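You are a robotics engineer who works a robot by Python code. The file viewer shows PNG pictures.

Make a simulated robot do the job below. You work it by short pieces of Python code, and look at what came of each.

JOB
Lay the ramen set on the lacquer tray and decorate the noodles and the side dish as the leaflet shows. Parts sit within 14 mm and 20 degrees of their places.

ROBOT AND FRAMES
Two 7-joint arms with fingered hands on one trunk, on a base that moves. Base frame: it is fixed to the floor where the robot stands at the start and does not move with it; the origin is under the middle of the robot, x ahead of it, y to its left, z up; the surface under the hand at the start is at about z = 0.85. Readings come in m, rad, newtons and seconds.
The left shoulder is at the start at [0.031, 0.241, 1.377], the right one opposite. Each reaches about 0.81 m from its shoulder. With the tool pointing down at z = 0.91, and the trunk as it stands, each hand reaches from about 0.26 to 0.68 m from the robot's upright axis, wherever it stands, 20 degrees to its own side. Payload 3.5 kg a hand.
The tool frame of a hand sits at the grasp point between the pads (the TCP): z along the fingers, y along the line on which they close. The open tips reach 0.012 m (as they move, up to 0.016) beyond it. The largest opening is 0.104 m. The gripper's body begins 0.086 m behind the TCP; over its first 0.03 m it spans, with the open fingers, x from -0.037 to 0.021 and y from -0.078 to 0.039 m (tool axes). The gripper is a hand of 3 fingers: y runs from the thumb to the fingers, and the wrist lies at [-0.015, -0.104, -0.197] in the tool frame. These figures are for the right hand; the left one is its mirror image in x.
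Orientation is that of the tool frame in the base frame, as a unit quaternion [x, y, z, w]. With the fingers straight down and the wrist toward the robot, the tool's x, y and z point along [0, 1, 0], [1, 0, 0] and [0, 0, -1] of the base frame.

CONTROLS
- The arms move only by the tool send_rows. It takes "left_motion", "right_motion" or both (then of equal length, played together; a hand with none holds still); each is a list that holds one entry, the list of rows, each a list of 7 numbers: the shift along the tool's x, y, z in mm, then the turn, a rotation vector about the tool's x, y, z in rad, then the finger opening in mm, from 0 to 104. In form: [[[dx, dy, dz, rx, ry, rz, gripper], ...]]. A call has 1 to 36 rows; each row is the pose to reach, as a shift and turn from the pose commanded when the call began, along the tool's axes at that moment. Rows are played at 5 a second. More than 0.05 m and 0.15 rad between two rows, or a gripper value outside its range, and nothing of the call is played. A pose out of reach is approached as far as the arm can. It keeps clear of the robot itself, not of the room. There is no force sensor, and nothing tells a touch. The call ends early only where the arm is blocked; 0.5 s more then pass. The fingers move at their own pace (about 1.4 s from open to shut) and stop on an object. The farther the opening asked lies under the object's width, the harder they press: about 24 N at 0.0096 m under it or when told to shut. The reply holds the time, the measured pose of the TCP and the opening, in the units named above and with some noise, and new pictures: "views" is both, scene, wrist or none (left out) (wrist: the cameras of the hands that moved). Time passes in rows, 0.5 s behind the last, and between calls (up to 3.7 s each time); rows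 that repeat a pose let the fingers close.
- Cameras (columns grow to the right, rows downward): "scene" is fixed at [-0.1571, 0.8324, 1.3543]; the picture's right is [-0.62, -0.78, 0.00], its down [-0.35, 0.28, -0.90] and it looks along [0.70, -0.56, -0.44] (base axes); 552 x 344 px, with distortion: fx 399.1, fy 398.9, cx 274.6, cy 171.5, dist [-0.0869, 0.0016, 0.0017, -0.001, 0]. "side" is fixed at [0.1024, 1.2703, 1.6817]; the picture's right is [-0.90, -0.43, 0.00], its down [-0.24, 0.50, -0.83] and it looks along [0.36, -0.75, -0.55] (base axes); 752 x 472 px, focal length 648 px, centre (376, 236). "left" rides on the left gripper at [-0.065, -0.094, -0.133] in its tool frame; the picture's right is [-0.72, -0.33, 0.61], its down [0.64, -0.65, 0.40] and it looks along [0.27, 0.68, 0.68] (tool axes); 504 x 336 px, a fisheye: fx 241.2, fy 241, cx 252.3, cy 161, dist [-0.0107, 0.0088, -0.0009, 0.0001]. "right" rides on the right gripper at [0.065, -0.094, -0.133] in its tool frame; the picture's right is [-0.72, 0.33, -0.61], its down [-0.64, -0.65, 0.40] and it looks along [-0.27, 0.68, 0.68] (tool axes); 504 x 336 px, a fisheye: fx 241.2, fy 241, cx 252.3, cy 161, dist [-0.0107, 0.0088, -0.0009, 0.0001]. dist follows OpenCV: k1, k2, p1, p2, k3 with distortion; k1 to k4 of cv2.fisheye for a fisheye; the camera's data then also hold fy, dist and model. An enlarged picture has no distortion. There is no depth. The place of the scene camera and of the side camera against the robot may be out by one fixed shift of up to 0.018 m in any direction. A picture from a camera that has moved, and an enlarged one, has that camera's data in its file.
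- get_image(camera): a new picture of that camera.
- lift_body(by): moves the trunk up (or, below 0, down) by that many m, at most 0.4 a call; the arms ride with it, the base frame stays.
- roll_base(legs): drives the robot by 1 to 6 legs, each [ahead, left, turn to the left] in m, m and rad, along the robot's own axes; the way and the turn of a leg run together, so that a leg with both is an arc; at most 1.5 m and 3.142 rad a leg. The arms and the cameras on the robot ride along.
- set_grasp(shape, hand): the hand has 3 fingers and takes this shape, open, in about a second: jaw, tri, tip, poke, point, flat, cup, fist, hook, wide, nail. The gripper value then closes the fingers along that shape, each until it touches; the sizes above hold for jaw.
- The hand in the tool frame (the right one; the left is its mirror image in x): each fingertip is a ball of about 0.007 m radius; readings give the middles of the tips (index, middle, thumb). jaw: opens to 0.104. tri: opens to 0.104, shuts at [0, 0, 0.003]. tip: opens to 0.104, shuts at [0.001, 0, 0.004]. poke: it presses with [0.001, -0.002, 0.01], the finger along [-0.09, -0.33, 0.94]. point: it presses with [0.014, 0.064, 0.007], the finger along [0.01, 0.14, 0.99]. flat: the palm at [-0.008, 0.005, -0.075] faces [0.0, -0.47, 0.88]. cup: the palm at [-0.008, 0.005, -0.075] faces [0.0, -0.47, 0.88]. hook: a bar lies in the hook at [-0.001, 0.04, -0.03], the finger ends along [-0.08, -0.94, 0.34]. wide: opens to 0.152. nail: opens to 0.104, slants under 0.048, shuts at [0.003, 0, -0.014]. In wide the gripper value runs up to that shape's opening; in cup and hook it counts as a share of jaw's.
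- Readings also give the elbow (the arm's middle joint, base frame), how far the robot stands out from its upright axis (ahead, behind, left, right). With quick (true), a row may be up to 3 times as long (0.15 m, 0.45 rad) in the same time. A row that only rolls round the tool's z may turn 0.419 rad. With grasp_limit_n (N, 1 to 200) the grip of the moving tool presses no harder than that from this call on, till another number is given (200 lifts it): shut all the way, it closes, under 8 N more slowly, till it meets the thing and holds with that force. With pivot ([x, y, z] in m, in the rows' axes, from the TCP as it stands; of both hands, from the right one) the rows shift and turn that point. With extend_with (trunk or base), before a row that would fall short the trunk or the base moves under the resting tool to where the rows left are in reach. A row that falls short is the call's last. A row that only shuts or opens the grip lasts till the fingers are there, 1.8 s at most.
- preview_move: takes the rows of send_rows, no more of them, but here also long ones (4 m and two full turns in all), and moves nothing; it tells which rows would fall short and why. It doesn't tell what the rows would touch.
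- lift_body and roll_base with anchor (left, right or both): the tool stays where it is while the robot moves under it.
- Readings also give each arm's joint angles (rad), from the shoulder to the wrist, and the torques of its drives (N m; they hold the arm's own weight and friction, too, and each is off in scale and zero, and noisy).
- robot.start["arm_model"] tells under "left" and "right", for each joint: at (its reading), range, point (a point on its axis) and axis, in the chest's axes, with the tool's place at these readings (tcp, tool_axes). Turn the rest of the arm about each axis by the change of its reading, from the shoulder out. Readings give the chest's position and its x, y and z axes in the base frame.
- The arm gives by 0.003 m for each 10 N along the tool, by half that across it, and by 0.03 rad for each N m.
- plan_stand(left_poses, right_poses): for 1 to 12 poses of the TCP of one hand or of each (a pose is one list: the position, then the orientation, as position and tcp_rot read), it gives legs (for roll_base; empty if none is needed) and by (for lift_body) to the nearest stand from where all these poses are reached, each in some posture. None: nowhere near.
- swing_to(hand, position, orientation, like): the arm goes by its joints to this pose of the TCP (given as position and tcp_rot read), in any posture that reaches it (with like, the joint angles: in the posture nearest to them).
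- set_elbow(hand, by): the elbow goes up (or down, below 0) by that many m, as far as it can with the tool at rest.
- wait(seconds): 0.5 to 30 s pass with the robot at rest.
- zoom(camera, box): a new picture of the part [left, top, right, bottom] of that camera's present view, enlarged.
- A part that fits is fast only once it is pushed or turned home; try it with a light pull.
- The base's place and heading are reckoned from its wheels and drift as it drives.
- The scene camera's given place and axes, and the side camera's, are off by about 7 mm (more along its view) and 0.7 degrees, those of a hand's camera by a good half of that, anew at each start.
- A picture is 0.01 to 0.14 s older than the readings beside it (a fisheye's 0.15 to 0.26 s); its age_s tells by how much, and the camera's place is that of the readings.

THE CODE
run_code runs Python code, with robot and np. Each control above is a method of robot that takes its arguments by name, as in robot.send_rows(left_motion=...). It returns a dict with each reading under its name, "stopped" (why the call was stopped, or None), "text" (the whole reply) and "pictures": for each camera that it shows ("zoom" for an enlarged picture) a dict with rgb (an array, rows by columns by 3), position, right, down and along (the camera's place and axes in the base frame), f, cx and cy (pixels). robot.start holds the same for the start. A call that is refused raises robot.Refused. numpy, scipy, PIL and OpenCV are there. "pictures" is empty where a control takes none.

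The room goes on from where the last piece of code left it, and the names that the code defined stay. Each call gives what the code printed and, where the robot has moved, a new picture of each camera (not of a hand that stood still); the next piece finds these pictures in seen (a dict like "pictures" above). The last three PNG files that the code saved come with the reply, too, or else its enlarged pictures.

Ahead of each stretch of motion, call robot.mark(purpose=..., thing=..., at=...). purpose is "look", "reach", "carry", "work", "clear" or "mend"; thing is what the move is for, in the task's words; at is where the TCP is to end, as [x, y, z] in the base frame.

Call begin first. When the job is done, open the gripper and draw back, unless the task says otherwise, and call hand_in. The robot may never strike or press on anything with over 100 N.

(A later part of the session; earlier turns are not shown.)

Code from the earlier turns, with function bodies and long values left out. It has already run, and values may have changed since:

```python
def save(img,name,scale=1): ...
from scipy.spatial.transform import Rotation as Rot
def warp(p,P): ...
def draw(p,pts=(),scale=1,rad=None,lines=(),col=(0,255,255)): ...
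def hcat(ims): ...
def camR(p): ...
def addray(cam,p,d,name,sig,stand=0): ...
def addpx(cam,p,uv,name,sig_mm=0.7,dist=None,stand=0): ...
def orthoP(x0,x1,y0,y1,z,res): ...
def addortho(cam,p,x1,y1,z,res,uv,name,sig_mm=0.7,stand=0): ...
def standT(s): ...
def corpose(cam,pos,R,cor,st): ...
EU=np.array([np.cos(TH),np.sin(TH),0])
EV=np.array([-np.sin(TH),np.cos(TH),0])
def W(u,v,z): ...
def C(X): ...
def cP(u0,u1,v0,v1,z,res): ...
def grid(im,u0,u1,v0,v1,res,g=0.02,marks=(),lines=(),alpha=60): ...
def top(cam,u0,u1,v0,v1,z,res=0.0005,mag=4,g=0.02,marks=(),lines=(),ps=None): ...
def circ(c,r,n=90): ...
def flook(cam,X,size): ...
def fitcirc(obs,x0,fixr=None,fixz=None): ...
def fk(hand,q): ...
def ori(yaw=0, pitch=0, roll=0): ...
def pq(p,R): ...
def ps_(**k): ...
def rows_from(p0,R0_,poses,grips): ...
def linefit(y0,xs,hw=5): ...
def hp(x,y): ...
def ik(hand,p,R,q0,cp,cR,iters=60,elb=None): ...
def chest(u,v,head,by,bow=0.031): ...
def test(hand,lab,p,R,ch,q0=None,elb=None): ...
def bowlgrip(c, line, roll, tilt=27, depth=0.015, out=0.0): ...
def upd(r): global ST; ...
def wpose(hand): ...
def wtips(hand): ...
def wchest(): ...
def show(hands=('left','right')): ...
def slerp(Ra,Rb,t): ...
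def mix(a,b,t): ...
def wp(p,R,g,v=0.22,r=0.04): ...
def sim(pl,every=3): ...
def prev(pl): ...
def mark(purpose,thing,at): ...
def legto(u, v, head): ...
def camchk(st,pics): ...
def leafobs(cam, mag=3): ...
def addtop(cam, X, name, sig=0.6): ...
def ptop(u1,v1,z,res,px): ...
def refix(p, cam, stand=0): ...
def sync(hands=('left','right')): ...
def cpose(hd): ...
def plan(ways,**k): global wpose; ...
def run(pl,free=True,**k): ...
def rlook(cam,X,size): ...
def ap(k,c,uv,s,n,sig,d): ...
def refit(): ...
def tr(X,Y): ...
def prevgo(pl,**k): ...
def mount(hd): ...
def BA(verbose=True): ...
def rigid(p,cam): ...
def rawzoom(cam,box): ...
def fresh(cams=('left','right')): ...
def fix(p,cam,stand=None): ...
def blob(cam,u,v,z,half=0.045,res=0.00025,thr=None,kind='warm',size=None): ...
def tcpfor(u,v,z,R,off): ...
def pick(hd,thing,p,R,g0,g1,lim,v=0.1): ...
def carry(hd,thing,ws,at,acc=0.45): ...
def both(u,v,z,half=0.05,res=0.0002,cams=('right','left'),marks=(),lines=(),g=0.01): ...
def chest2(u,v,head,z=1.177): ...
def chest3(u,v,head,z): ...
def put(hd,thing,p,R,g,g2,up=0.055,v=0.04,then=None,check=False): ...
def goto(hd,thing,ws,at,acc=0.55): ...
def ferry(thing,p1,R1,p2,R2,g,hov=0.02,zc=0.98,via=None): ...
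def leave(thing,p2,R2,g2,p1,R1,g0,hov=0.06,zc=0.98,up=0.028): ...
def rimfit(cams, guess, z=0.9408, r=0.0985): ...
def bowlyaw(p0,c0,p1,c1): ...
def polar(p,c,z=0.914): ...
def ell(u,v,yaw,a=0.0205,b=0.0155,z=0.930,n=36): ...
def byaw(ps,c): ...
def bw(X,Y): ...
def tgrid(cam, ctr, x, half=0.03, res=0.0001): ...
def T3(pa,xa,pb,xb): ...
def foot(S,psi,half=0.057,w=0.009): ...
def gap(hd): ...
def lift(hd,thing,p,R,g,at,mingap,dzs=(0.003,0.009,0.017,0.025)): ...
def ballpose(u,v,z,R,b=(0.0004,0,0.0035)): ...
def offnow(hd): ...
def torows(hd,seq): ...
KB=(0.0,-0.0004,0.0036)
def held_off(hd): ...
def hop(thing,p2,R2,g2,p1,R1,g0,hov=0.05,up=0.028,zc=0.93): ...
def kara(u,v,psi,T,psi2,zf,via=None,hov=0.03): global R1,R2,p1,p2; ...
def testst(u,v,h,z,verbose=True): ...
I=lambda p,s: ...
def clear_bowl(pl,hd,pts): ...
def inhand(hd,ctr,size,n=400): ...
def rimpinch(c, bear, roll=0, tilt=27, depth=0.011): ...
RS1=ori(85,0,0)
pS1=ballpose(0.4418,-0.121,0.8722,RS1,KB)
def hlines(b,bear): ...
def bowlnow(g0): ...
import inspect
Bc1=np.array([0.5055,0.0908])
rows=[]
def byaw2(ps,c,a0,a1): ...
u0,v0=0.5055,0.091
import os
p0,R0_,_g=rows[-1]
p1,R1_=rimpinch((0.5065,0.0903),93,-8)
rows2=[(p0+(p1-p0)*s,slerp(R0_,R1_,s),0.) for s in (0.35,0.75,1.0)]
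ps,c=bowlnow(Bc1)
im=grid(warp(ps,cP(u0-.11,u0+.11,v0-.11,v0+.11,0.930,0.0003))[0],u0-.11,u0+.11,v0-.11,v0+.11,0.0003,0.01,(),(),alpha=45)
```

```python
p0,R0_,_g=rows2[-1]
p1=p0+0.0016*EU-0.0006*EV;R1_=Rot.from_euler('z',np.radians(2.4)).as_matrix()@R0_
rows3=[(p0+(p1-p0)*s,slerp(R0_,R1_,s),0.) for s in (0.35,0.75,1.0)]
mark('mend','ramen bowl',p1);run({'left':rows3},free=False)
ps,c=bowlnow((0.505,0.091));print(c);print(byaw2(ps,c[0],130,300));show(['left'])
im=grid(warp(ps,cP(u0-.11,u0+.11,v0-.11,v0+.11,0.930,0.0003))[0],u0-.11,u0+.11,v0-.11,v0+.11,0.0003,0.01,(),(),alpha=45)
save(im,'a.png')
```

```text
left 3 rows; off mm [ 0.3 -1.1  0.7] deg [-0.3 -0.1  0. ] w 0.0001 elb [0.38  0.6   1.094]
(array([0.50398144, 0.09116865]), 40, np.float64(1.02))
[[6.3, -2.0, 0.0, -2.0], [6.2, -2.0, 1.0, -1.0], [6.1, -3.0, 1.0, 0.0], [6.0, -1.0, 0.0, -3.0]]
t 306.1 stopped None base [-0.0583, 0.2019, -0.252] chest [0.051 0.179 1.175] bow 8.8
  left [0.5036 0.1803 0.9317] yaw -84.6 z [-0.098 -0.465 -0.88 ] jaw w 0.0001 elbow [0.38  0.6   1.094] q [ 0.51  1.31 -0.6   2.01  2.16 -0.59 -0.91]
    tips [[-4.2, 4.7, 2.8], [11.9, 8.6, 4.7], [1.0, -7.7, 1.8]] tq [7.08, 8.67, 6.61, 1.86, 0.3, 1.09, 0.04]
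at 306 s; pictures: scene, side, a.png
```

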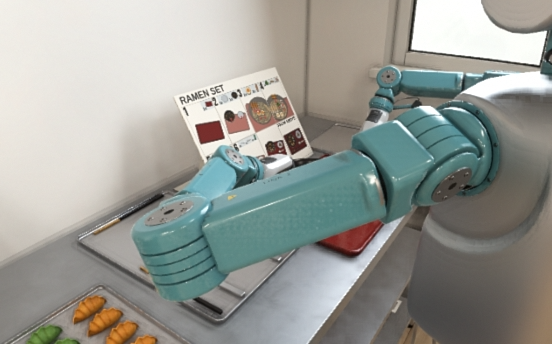

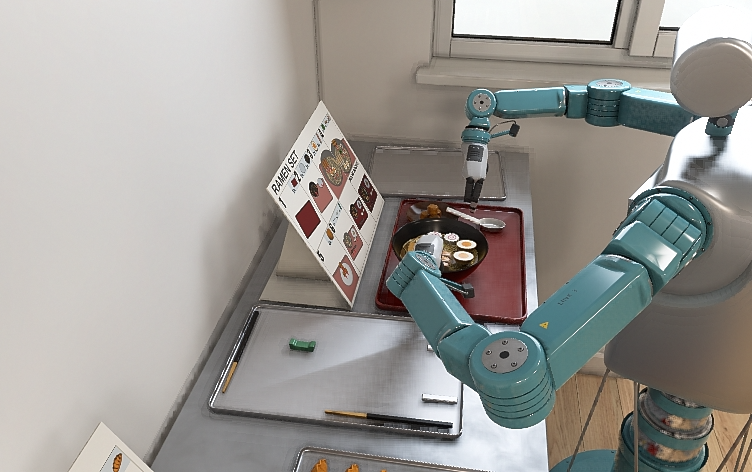

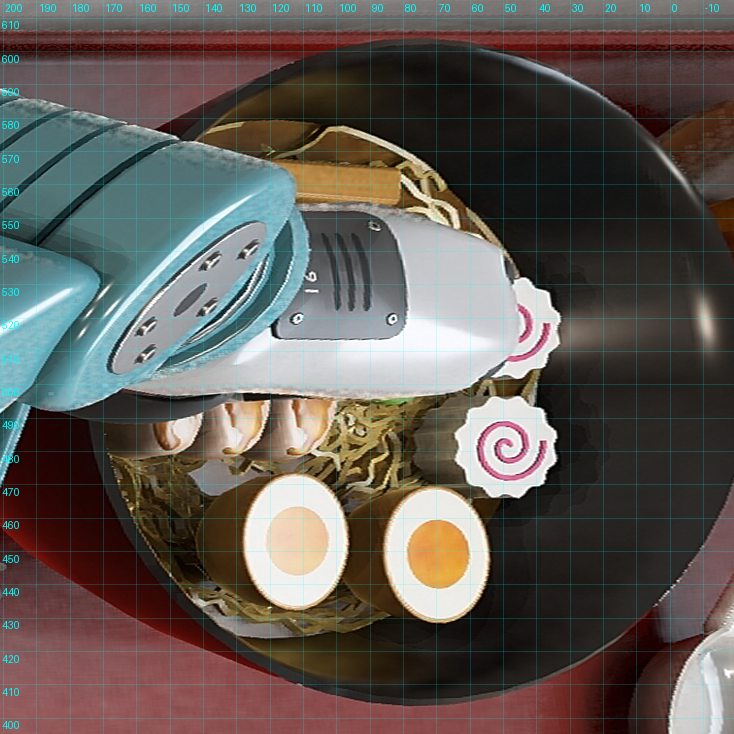

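```python
p0,R0_=cpose('left')
zb=ori(95-180,27,0)[:,2]
mark('clear','ramen bowl',p0-zb*0.035)
run({'left':[(p0,R0_,21.),(p0-zb*0.008,R0_,21.),(p0-zb*0.02,R0_,22.),(p0-zb*0.035,R0_,24.)]},free=False)
ps,c=bowlnow((0.505,0.091));print(c);print(byaw2(ps,c[0],130,300),byaw(ps,c[0]));show(['left'])
RR=ori(-90,0,8)
pR=ballpose(0.729,0.3465,0.8635,RR,KB)
p0,R0_=cpose('left')
pl=plan({'left':[wp(W(0.535,0.262,0.985),slerp(R0_,RR,0.3),30,r=0.04),wp(W(0.66,0.342,0.96),slerp(R0_,RR,0.85),34,r=0.05),wp(pR+[0,0,0.045],RR,34,v=0.15)]},acc=0.55)
prev(pl);sim(pl)
```

```text
left 4 rows; off mm [1.  0.1 2. ] deg [-0.2  0.1 -0. ] w 0.0249 elb [0.373 0.613 1.127]
(array([0.50391863, 0.09107602]), 40, np.float64(0.87))
[[6.0, -2.0, 1.0, -0.5], [5.9, -3.0, 1.0, 0.0], [5.5, -2.0, 0.0, -2.0], [5.3, -3.0, 2.0, 1.5]] [[2.9, 0.0, -2.0, 23.0], [2.8, 1.0, -1.0, 20.5], [2.8, 1.0, -2.0, 21.5]]
t 308.1 stopped None base [-0.0583, 0.2019, -0.252] chest [0.051 0.179 1.175] bow 8.8
  left [0.5029 0.1973 0.9642] yaw -84.6 z [-0.094 -0.464 -0.881] jaw w 0.0249 elbow [0.373 0.613 1.127] q [ 0.47  1.42 -0.52  2.06  2.27 -0.59 -0.93]
    tips [[-6.4, 18.2, 3.8], [11.2, 18.5, 3.2], [0.0, -19.8, 3.7]] tq [6.16, 8.27, 6.18, 1.36, 0.49, 0.3, -0.05]
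10 rows: every row is in reach
left 2 [0.544 0.264 0.981] g30 err 0.000 0.00 q [ 0.49  1.57 -0.46  1.94  2.33 -0.78 -1.01] elb [0.36 0.62 1.17] wr [0.56 0.43 1.13]
left 5 [0.643 0.329 0.962] g33 err 0.000 0.00 q [ 0.75  1.29 -0.43  1.52  1.92 -1.25 -1.04] elb [0.4  0.59 1.11] wr [0.64 0.45 1.15]
left 8 [0.719 0.346 0.919] g34 err 0.000 0.00 q [ 1.02  1.03 -0.55  1.08  1.66 -1.39 -1.27] elb [0.44 0.52 1.08] wr [0.71 0.45 1.11]
left 9 [0.728 0.346 0.912] g34 err 0.000 0.00 q [ 1.06  1.   -0.57  1.    1.63 -1.4  -1.31] elb [0.44 0.51 1.08] wr [0.72 0.45 1.11]
at 308 s; pictures: scene, left, side, 1243_zoom.png
```

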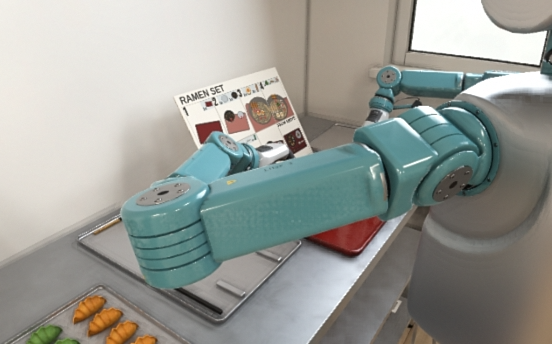

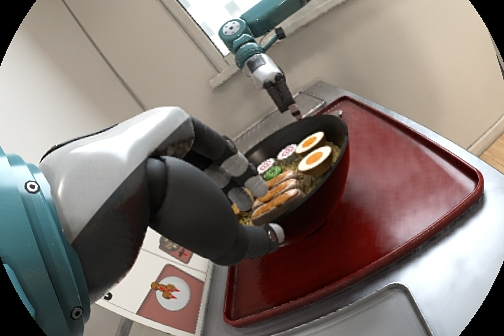

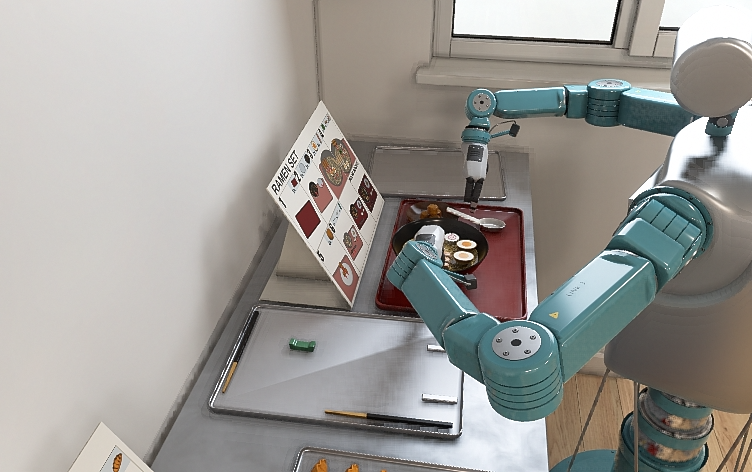

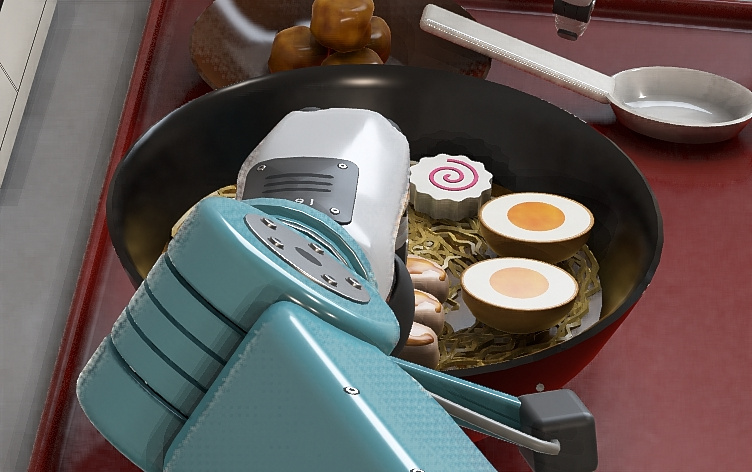

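```python
mark('reach','chopstick rest',pR);run(pl)
ps,c=bowlnow((0.505,0.091));print(c);print(byaw2(ps,c[0],0,360));show()
im=grid(warp(ps,cP(u0-.11,u0+.11,v0-.11,v0+.11,0.925,0.0003))[0],u0-.11,u0+.11,v0-.11,v0+.11,0.0003,0.01,(),(),alpha=45)
save(im,'a.png')
save(both(0.729,0.3465,0.8635,0.05,cams=('left','side')),'b.png')
b=(0.394,-0.1165)
save(hcat([draw(flook(cm,W(0.44,-0.12,0.885),0.17),[],1,lines=hlines(b,-5.3)) for cm in ('right','side')]),'c.png')
```

```text
left 10 rows; off mm [0.3 0.4 0. ] deg [ 0.2 -0.1 -0.3] w 0.0346 elb [0.446 0.513 1.084]
(array([0.50408852, 0.09095987]), 40, np.float64(0.78))
[[29.4, -2.0, 0.0, -2.0], [26.4, -2.0, 1.0, -3.0], [19.5, -1.0, 1.0, -3.5], [18.3, -3.0, 0.0, -1.5]]
t 310.6 stopped None base [-0.0583, 0.2019, -0.252] chest [0.048 0.18  1.177] bow 8.7
  left [0.7288 0.3465 0.9121] yaw -89.7 z [ 0.137  0.004 -0.991] jaw w 0.0346 elbow [0.446 0.513 1.084] q [ 1.06  1.01 -0.59  1.    1.65 -1.38 -1.31]
    tips [[-5.7, 22.1, 3.8], [10.8, 23.2, 4.0], [1.2, -24.8, 3.3]] tq [11.44, 6.41, 4.69, 3.01, 0.43, 0.3, 0.04]
  right [ 0.4415 -0.1197  0.915 ] yaw 85.1 z [-0.002  0.002 -1.   ] tip w 0.0281 elbow [ 0.172 -0.24   1.132] q [ 1.58  0.3  -1.52  0.98  2.09 -1.38 -1.42]
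    tips [[0.0, 20.8, 4.2], [-8.5, -3.6, -46.7], [0.6, -21.3, 3.1]] tq [14.58, -0.54, 4.6, -0.13, 0.59, 0.12, 0.16]
at 311 s; pictures: scene, left, side, a.png, b.png, c.png
```

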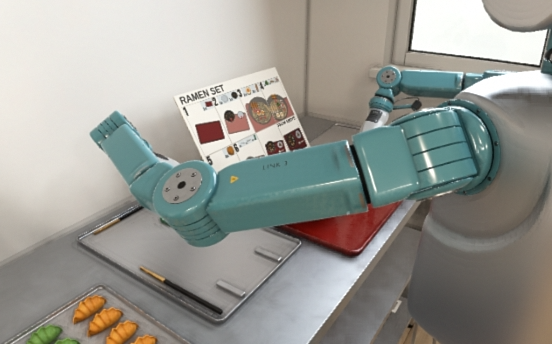

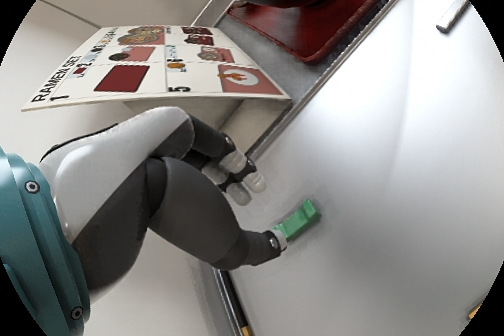

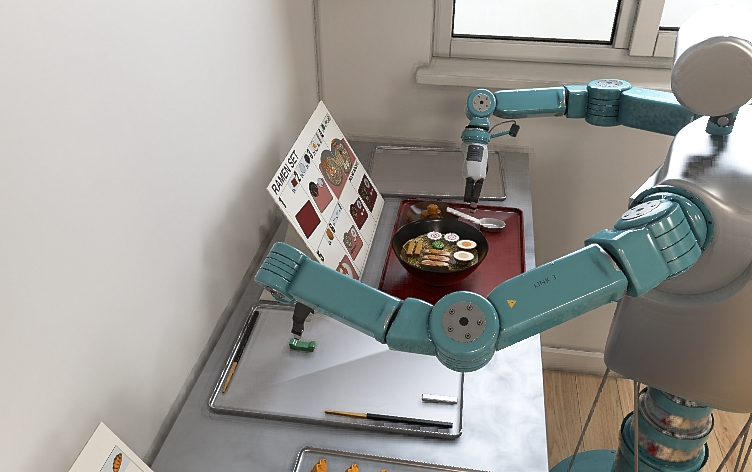

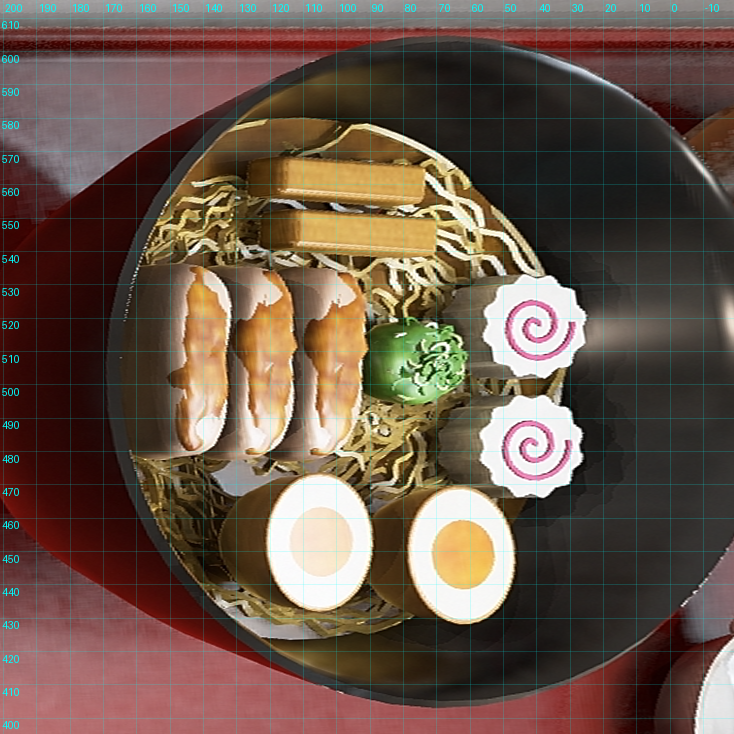

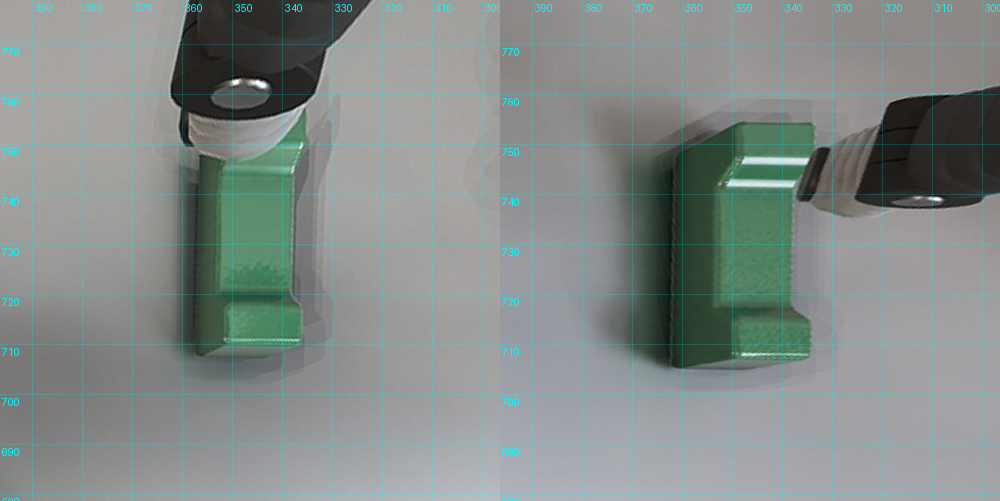

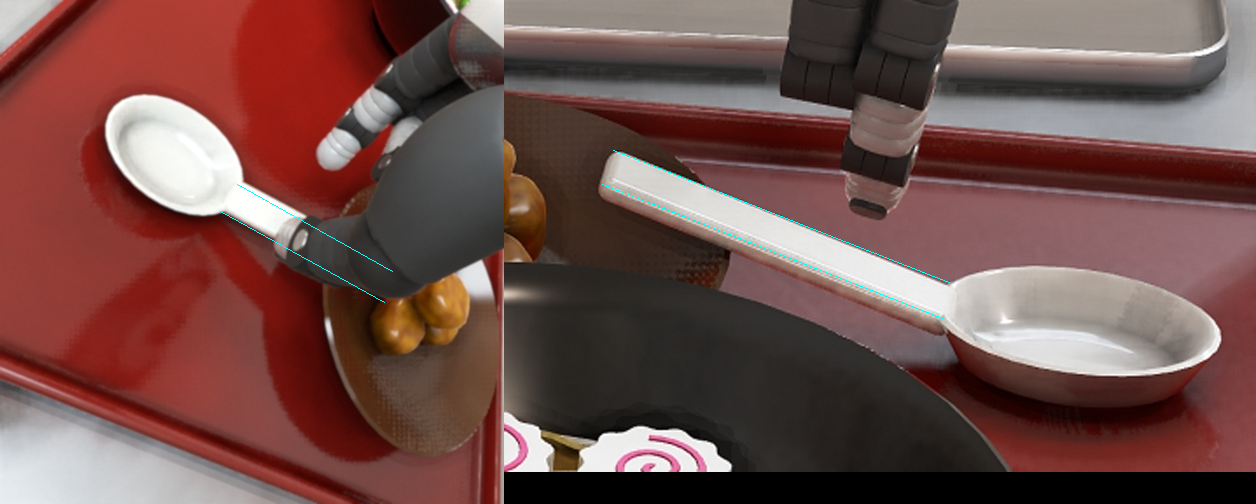

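```python
mark('mend','spoon',pS1)
pl_=plan({'right':[wp(pS1+[0,0,0.018],RS1,26,v=0.1,r=0.01),wp(pS1,RS1,26,v=0.05)]},acc=0.35);pl_['right']+=[(pS1,RS1,0.)]
r=run(pl_,free=False,grasp_limit_n=6);show(['right']);print(gap('right'))
fresh()
save(hcat([draw(flook(cm,W(0.44,-0.12,0.885),0.17),[],1,lines=hlines(b,-5.3)) for cm in ('right','side')]),'c.png')
```

```text
right 5 rows; off mm [ 0.4  0.4 -0.5] deg [ 0.1 -0.2 -0.2] w 0.0168 elb [ 0.169 -0.231  1.112]
t 313.2 stopped None base [-0.0583, 0.2019, -0.252] chest [0.049 0.18  1.177] bow 8.7
  right [ 0.4423 -0.1202  0.8753] yaw 85.2 z [ 0.004 -0.003 -1.   ] tip w 0.0168 elbow [ 0.169 -0.231  1.112] q [ 1.51  0.28 -1.52  0.93  2.05 -1.34 -1.48]
    tips [[0.8, 15.1, 3.1], [-8.8, -4.5, -51.2], [-0.1, -12.5, 1.7]] tq [14.99, -0.37, 4.39, 0.25, 0.59, 0.07, 0.21]
27.6
at 313 s; pictures: scene, right, side, c.png
```

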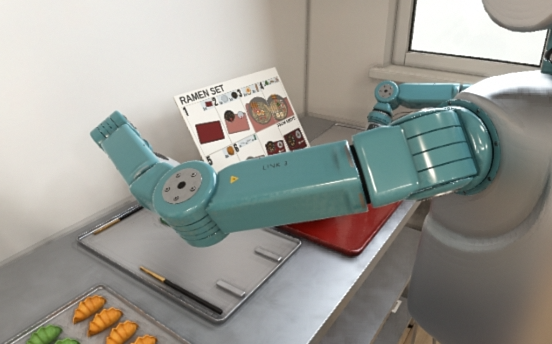

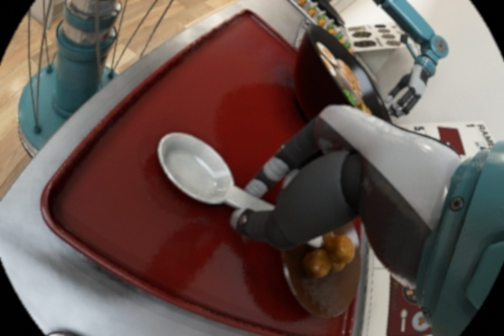

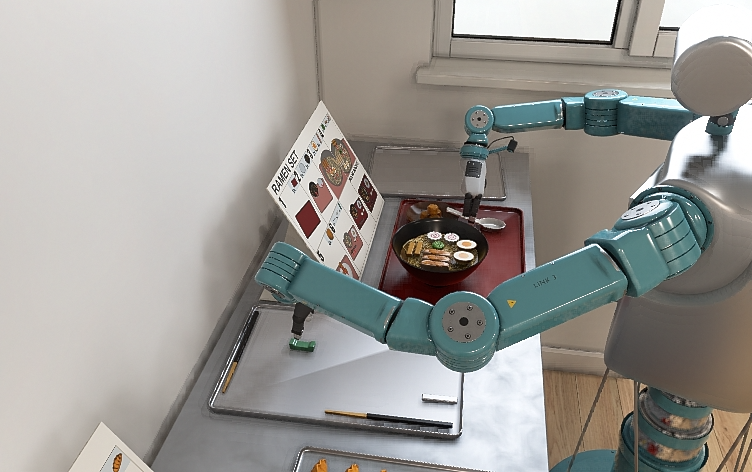

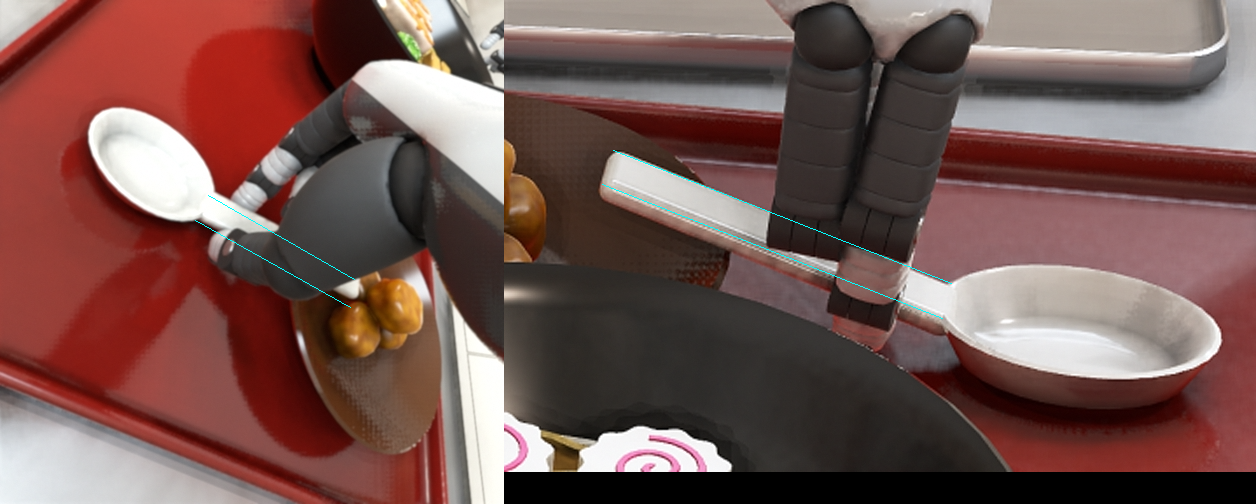

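```python
RS2=ori(0);pS2=ballpose(0.4197,-0.1115,0.8722,RS2,KB)
n=14;rows=[]
for i in range(1,n+1):
    s=i/n;s=0.45*s+0.55*s*s*(3-2*s)
    dz=0.003*min(1,i/1.5,(n-i)/2)
    rows.append((pS1+(pS2-pS1)*s+[0,0,dz],slerp(RS1,RS2,s),0.))
pl={'right':rows}
if prev(pl):
    sim(pl)
    mark('mend','spoon',pS2);run(pl,free=False);show(['right']);print(gap('right'))
    fresh();b2=(0.4197,-0.0635)
    save(hcat([draw(flook(cm,W(0.42,-0.10,0.875),0.2),[W(*b2,0.868)],1,lines=hlines(b2,-90)) for cm in ('right','side')]),'c.png')
```

```text
14 rows: every row is in reach
right 2 [ 0.438 -0.119  0.879] g0 err 0.000 0.00 q [ 1.51  0.4  -1.54  1.15  2.01 -1.14 -1.18] elb [ 0.14 -0.26  1.11] wr [ 0.42 -0.22  1.08]
right 5 [ 0.433 -0.117  0.879] g0 err 0.000 0.00 q [ 1.56  0.53 -1.64  1.44  1.83 -0.85 -0.66] elb [ 0.11 -0.28  1.13] wr [ 0.38 -0.21  1.08]
right 8 [ 0.427 -0.114  0.879] g0 err 0.000 0.00 q [ 1.67  0.59 -1.81  1.68  1.4  -0.66  0.15] elb [ 0.1  -0.3   1.15] wr [ 0.34 -0.18  1.08]
right 11 [ 0.422 -0.112  0.879] g0 err 0.000 0.00 q [ 1.66  0.6  -1.82  1.82  0.98 -0.81  0.82] elb [ 0.1  -0.3   1.15] wr [ 0.32 -0.14  1.08]
right 13 [ 0.42  -0.111  0.876] g0 err 0.000 0.00 q [ 1.63  0.58 -1.8   1.85  0.86 -0.92  1.03] elb [ 0.1  -0.29  1.14] wr [ 0.32 -0.13  1.07]
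right 14 rows; off mm [-0.1 -2.8 -0.5] deg [-0.  -0.4 -0.3] w 0.0168 elb [ 0.104 -0.296  1.143]
t 316.5 stopped None base [-0.0583, 0.2019, -0.252] chest [0.051 0.179 1.174] bow 8.9
  right [ 0.42   -0.1143  0.8753] yaw 0.3 z [ 0.    -0.007 -1.   ] tip w 0.0168 elbow [ 0.104 -0.296  1.143] q [ 1.64  0.59 -1.8   1.87  0.85 -0.92  1.03]
    tips [[0.8, 15.1, 3.1], [-7.3, -3.9, -58.5], [-0.4, -10.6, 1.7]] tq [11.99, -0.57, 5.65, -0.22, -0.48, 0.55, 0.21]
25.700000000000003
at 316 s; pictures: scene, right, side, c.png
```

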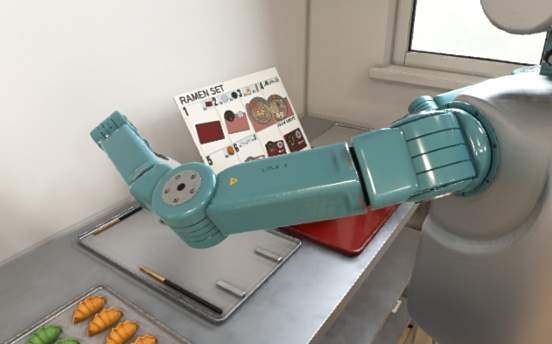

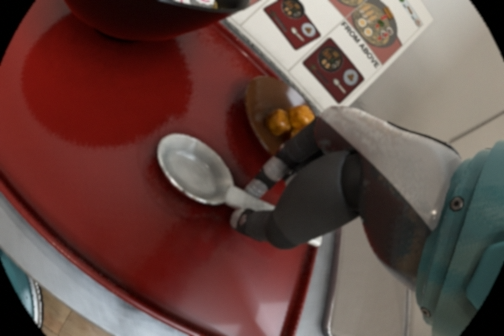

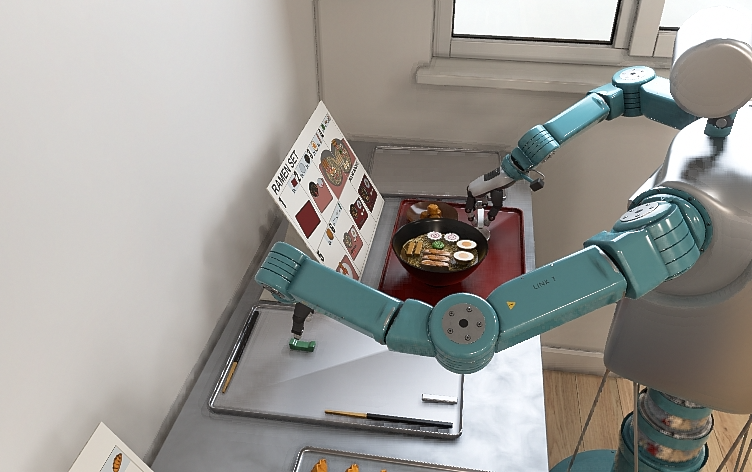

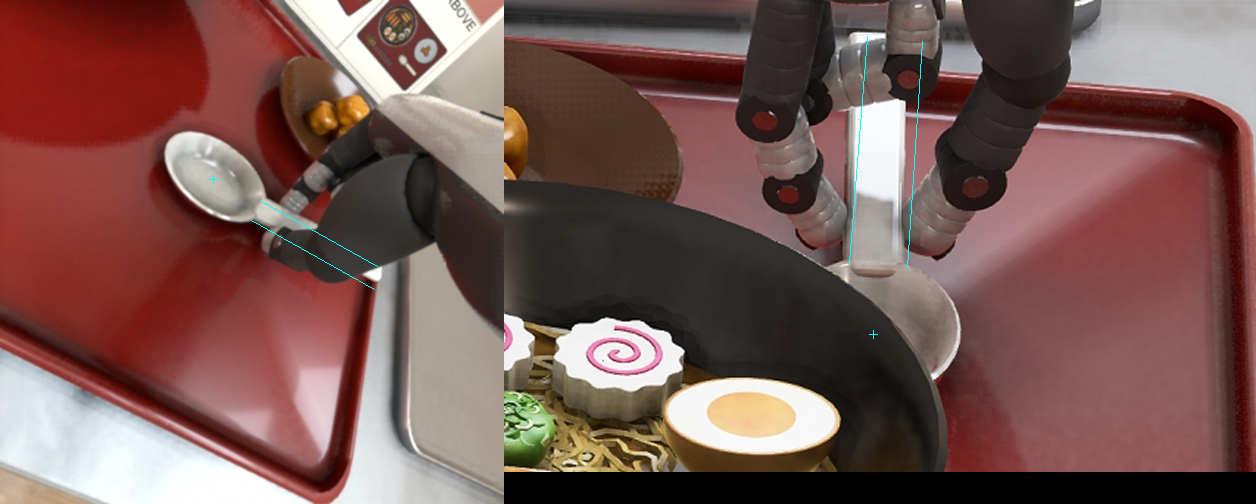

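```python
Rrest=ori(15,10,0);prest=W(0.27,-0.24,1.0)
pl=plan({'right':[wp(pS2+[0,0,0.045],RS2,28,v=0.12,r=0.02),wp(W(0.37,-0.16,0.97),slerp(RS2,Rrest,0.4),30,r=0.04),wp(prest,Rrest,30)]},acc=0.55)
pl['right']=[(pS2,RS2,27.)]+pl['right']
if prev(pl):
    sim(pl);mark('clear','spoon',prest);run(pl)
    fresh();show(['right'])
    save(hcat([draw(flook(cm,W(0.42,-0.10,0.875),0.2),[W(*b2,0.868)],1,lines=hlines(b2,-90)) for cm in ('right','side')]),'c.png')
```

```text
9 rows: every row is in reach
right 2 [ 0.419 -0.113  0.914] g23 err 0.000 0.00 q [ 1.72  0.61 -1.76  1.91  0.96 -0.97  0.99] elb [ 0.1  -0.3   1.16] wr [ 0.31 -0.13  1.11]
right 5 [ 0.34  -0.184  0.979] g30 err 0.000 0.00 q [ 1.86  1.07 -1.75  2.15  1.22 -0.81  0.57] elb [-0.03 -0.34  1.19] wr [ 0.22 -0.22  1.16]
right 8 [ 0.27 -0.24  1.  ] g30 err 0.000 0.00 q [ 1.9   1.41 -1.74  2.19  1.61 -0.74 -0.02] elb [-0.14 -0.33  1.18] wr [ 0.14 -0.29  1.18]
right 9 rows; off mm [-1.2 -0.4 -1.6] deg [-0.  -0.2  0. ] w 0.0302 elb [-0.133 -0.33   1.176]
t 319.6 stopped None base [-0.0583, 0.2019, -0.252] chest [0.051 0.179 1.174] bow 8.9
  right [ 0.2688 -0.2404  0.9984] yaw 15.0 z [ 0.169  0.041 -0.985] tip w 0.0302 elbow [-0.133 -0.33   1.176] q [ 1.86  1.42 -1.69  2.2   1.6  -0.74 -0.02]
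    tips [[0.0, 20.8, 4.1], [-9.5, -3.0, -47.1], [0.2, -22.7, 3.6]] tq [6.46, -1.75, 5.23, -0.86, 0.12, 0.83, 0.24]
at 320 s; pictures: scene, right, side, c.png
```

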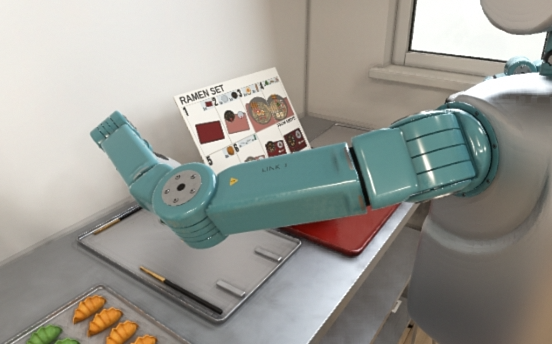

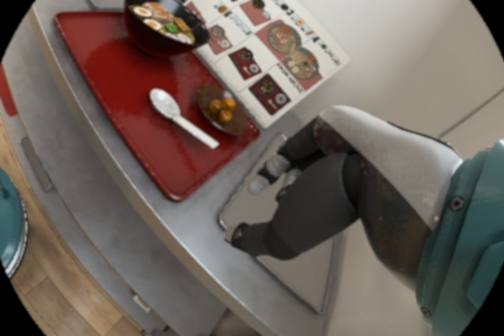

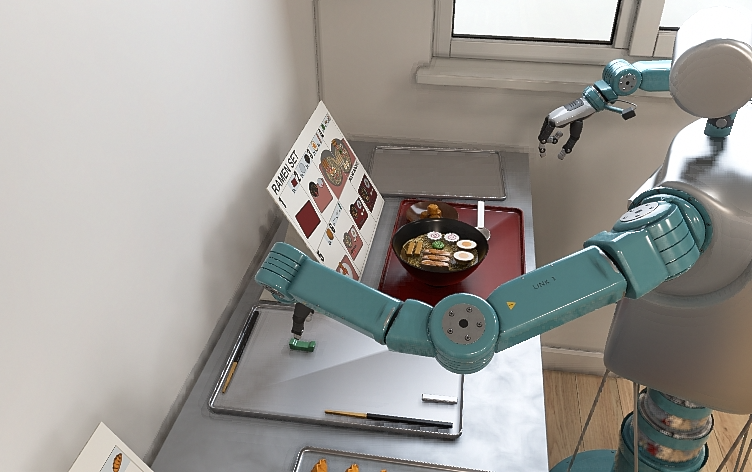

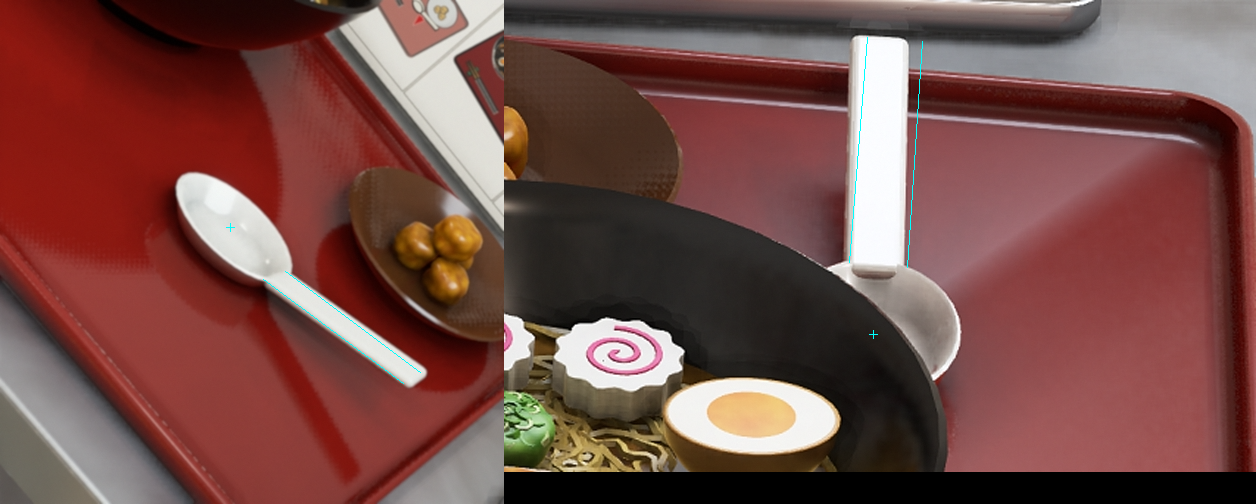

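```python
print(offnow('left'))
pR=ballpose(0.730,0.3457,0.8614,RR,KB)
pick('left','chopstick rest',pR,RR,32,0,8);show(['left']);print(gap('left'))
fresh()
save(hcat([inhand('left',(0,0,0.005),0.09)['rgb'],flook('side',W(0.7315,0.3455,0.862),0.09)['rgb']]),'a.png')
```

```text
[ 2.31716993e-04  1.53655346e-04 -7.37237856e-05]
left 6 rows; off mm [ 0.7 -2.4  3.7] deg [-0.1  0.1 -0.2] w 0.0095 elb [0.446 0.504 1.066]
   tips [[-5.7, 10.2, 4.2], [11.4, 10.9, 4.4], [-1.4, -16.5, 2.8]]
t 322.3 stopped None base [-0.0583, 0.2019, -0.252] chest [0.051 0.179 1.174] bow 8.9
  left [0.7302 0.3429 0.8687] yaw -89.8 z [ 0.141 -0.001 -0.99 ] jaw w 0.0095 elbow [0.446 0.504 1.066] q [ 1.    0.96 -0.58  0.94  1.64 -1.32 -1.38]
    tips [[-5.7, 10.2, 4.2], [11.4, 10.9, 4.4], [-1.4, -16.5, 2.8]] tq [9.03, 7.02, 3.31, 1.93, -0.05, -0.12, -0.03]
26.700000000000003
at 322 s; pictures: scene, left, side, a.png
```

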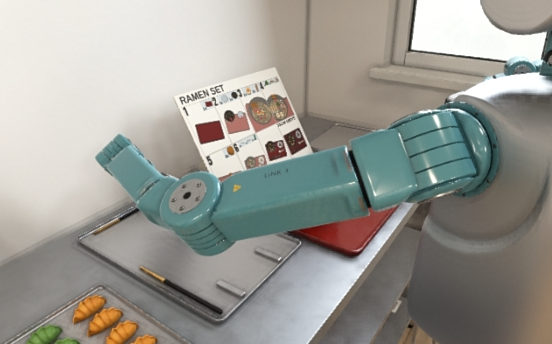

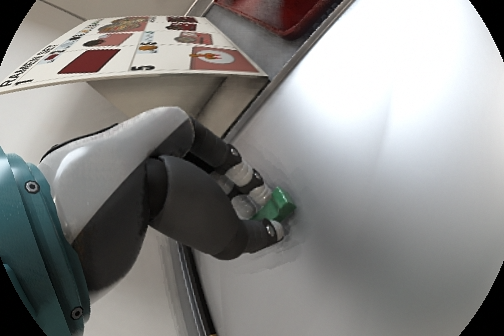

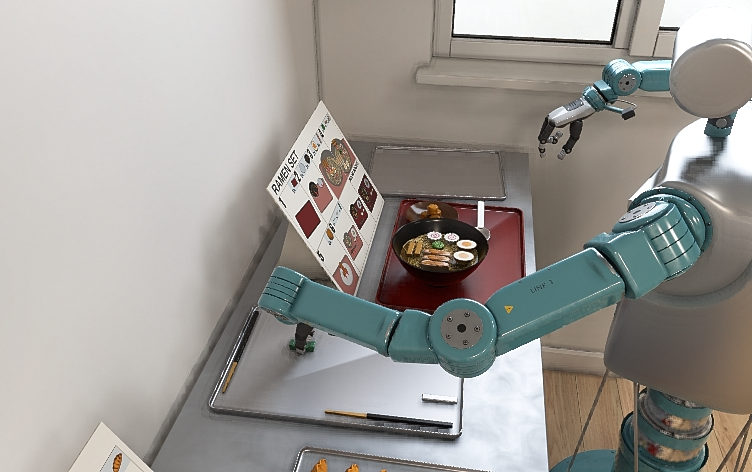

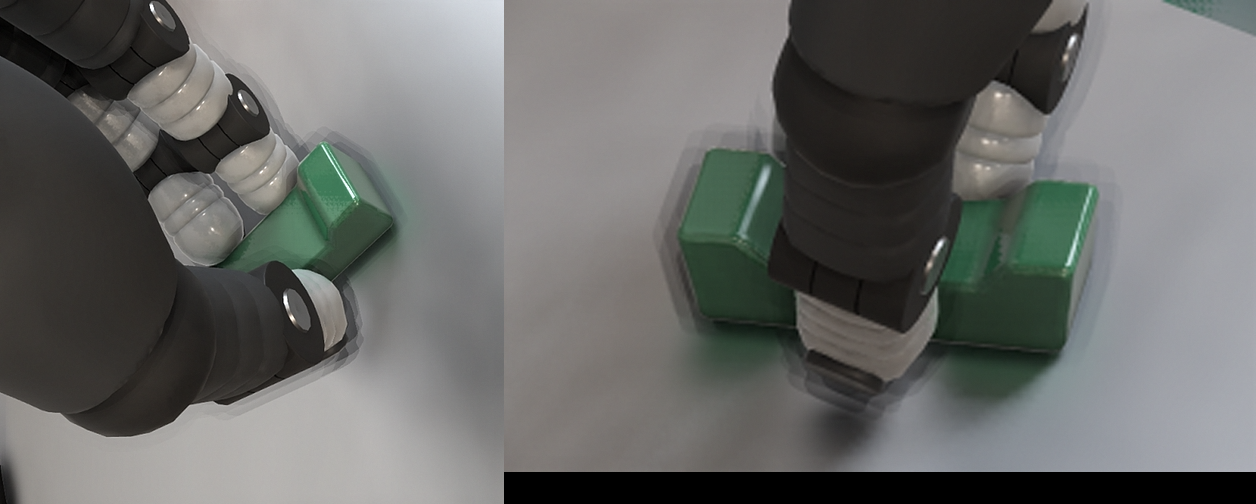

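```python
pRt=W(0.3615,0.136,0.866)
mark('carry','chopstick rest',pRt)
r=run({'left':[(pR+[0,0,dz],RR,0.) for dz in (0.003,0.008,0.015,0.024)]},free=False,grasp_limit_n=4.5);show(['left']);print(gap('left'))
fresh()
save(hcat([inhand('left',(0,0,0.005),0.09)['rgb'],flook('side',W(0.7315,0.3455,0.88),0.09)['rgb']]),'a.png')
```

```text
left 4 rows; off mm [-1.  -1.1  1.6] deg [ 0.3  0.1 -0.3] w 0.0096 elb [0.443 0.51  1.075]
t 323.6 stopped None base [-0.0583, 0.2019, -0.252] chest [0.051 0.179 1.174] bow 8.9
  left [0.7285 0.3442 0.8906] yaw -89.7 z [ 0.142  0.005 -0.99 ] jaw w 0.0096 elbow [0.443 0.51  1.075] q [ 1.03  0.99 -0.58  0.99  1.64 -1.35 -1.34]
    tips [[-5.6, 9.7, 4.3], [11.4, 10.9, 4.4], [0.0, -15.6, 3.5]] tq [11.51, 7.58, 5.01, 3.11, 0.5, 0.14, 0.04]
25.3
at 324 s; pictures: scene, left, side, a.png
```

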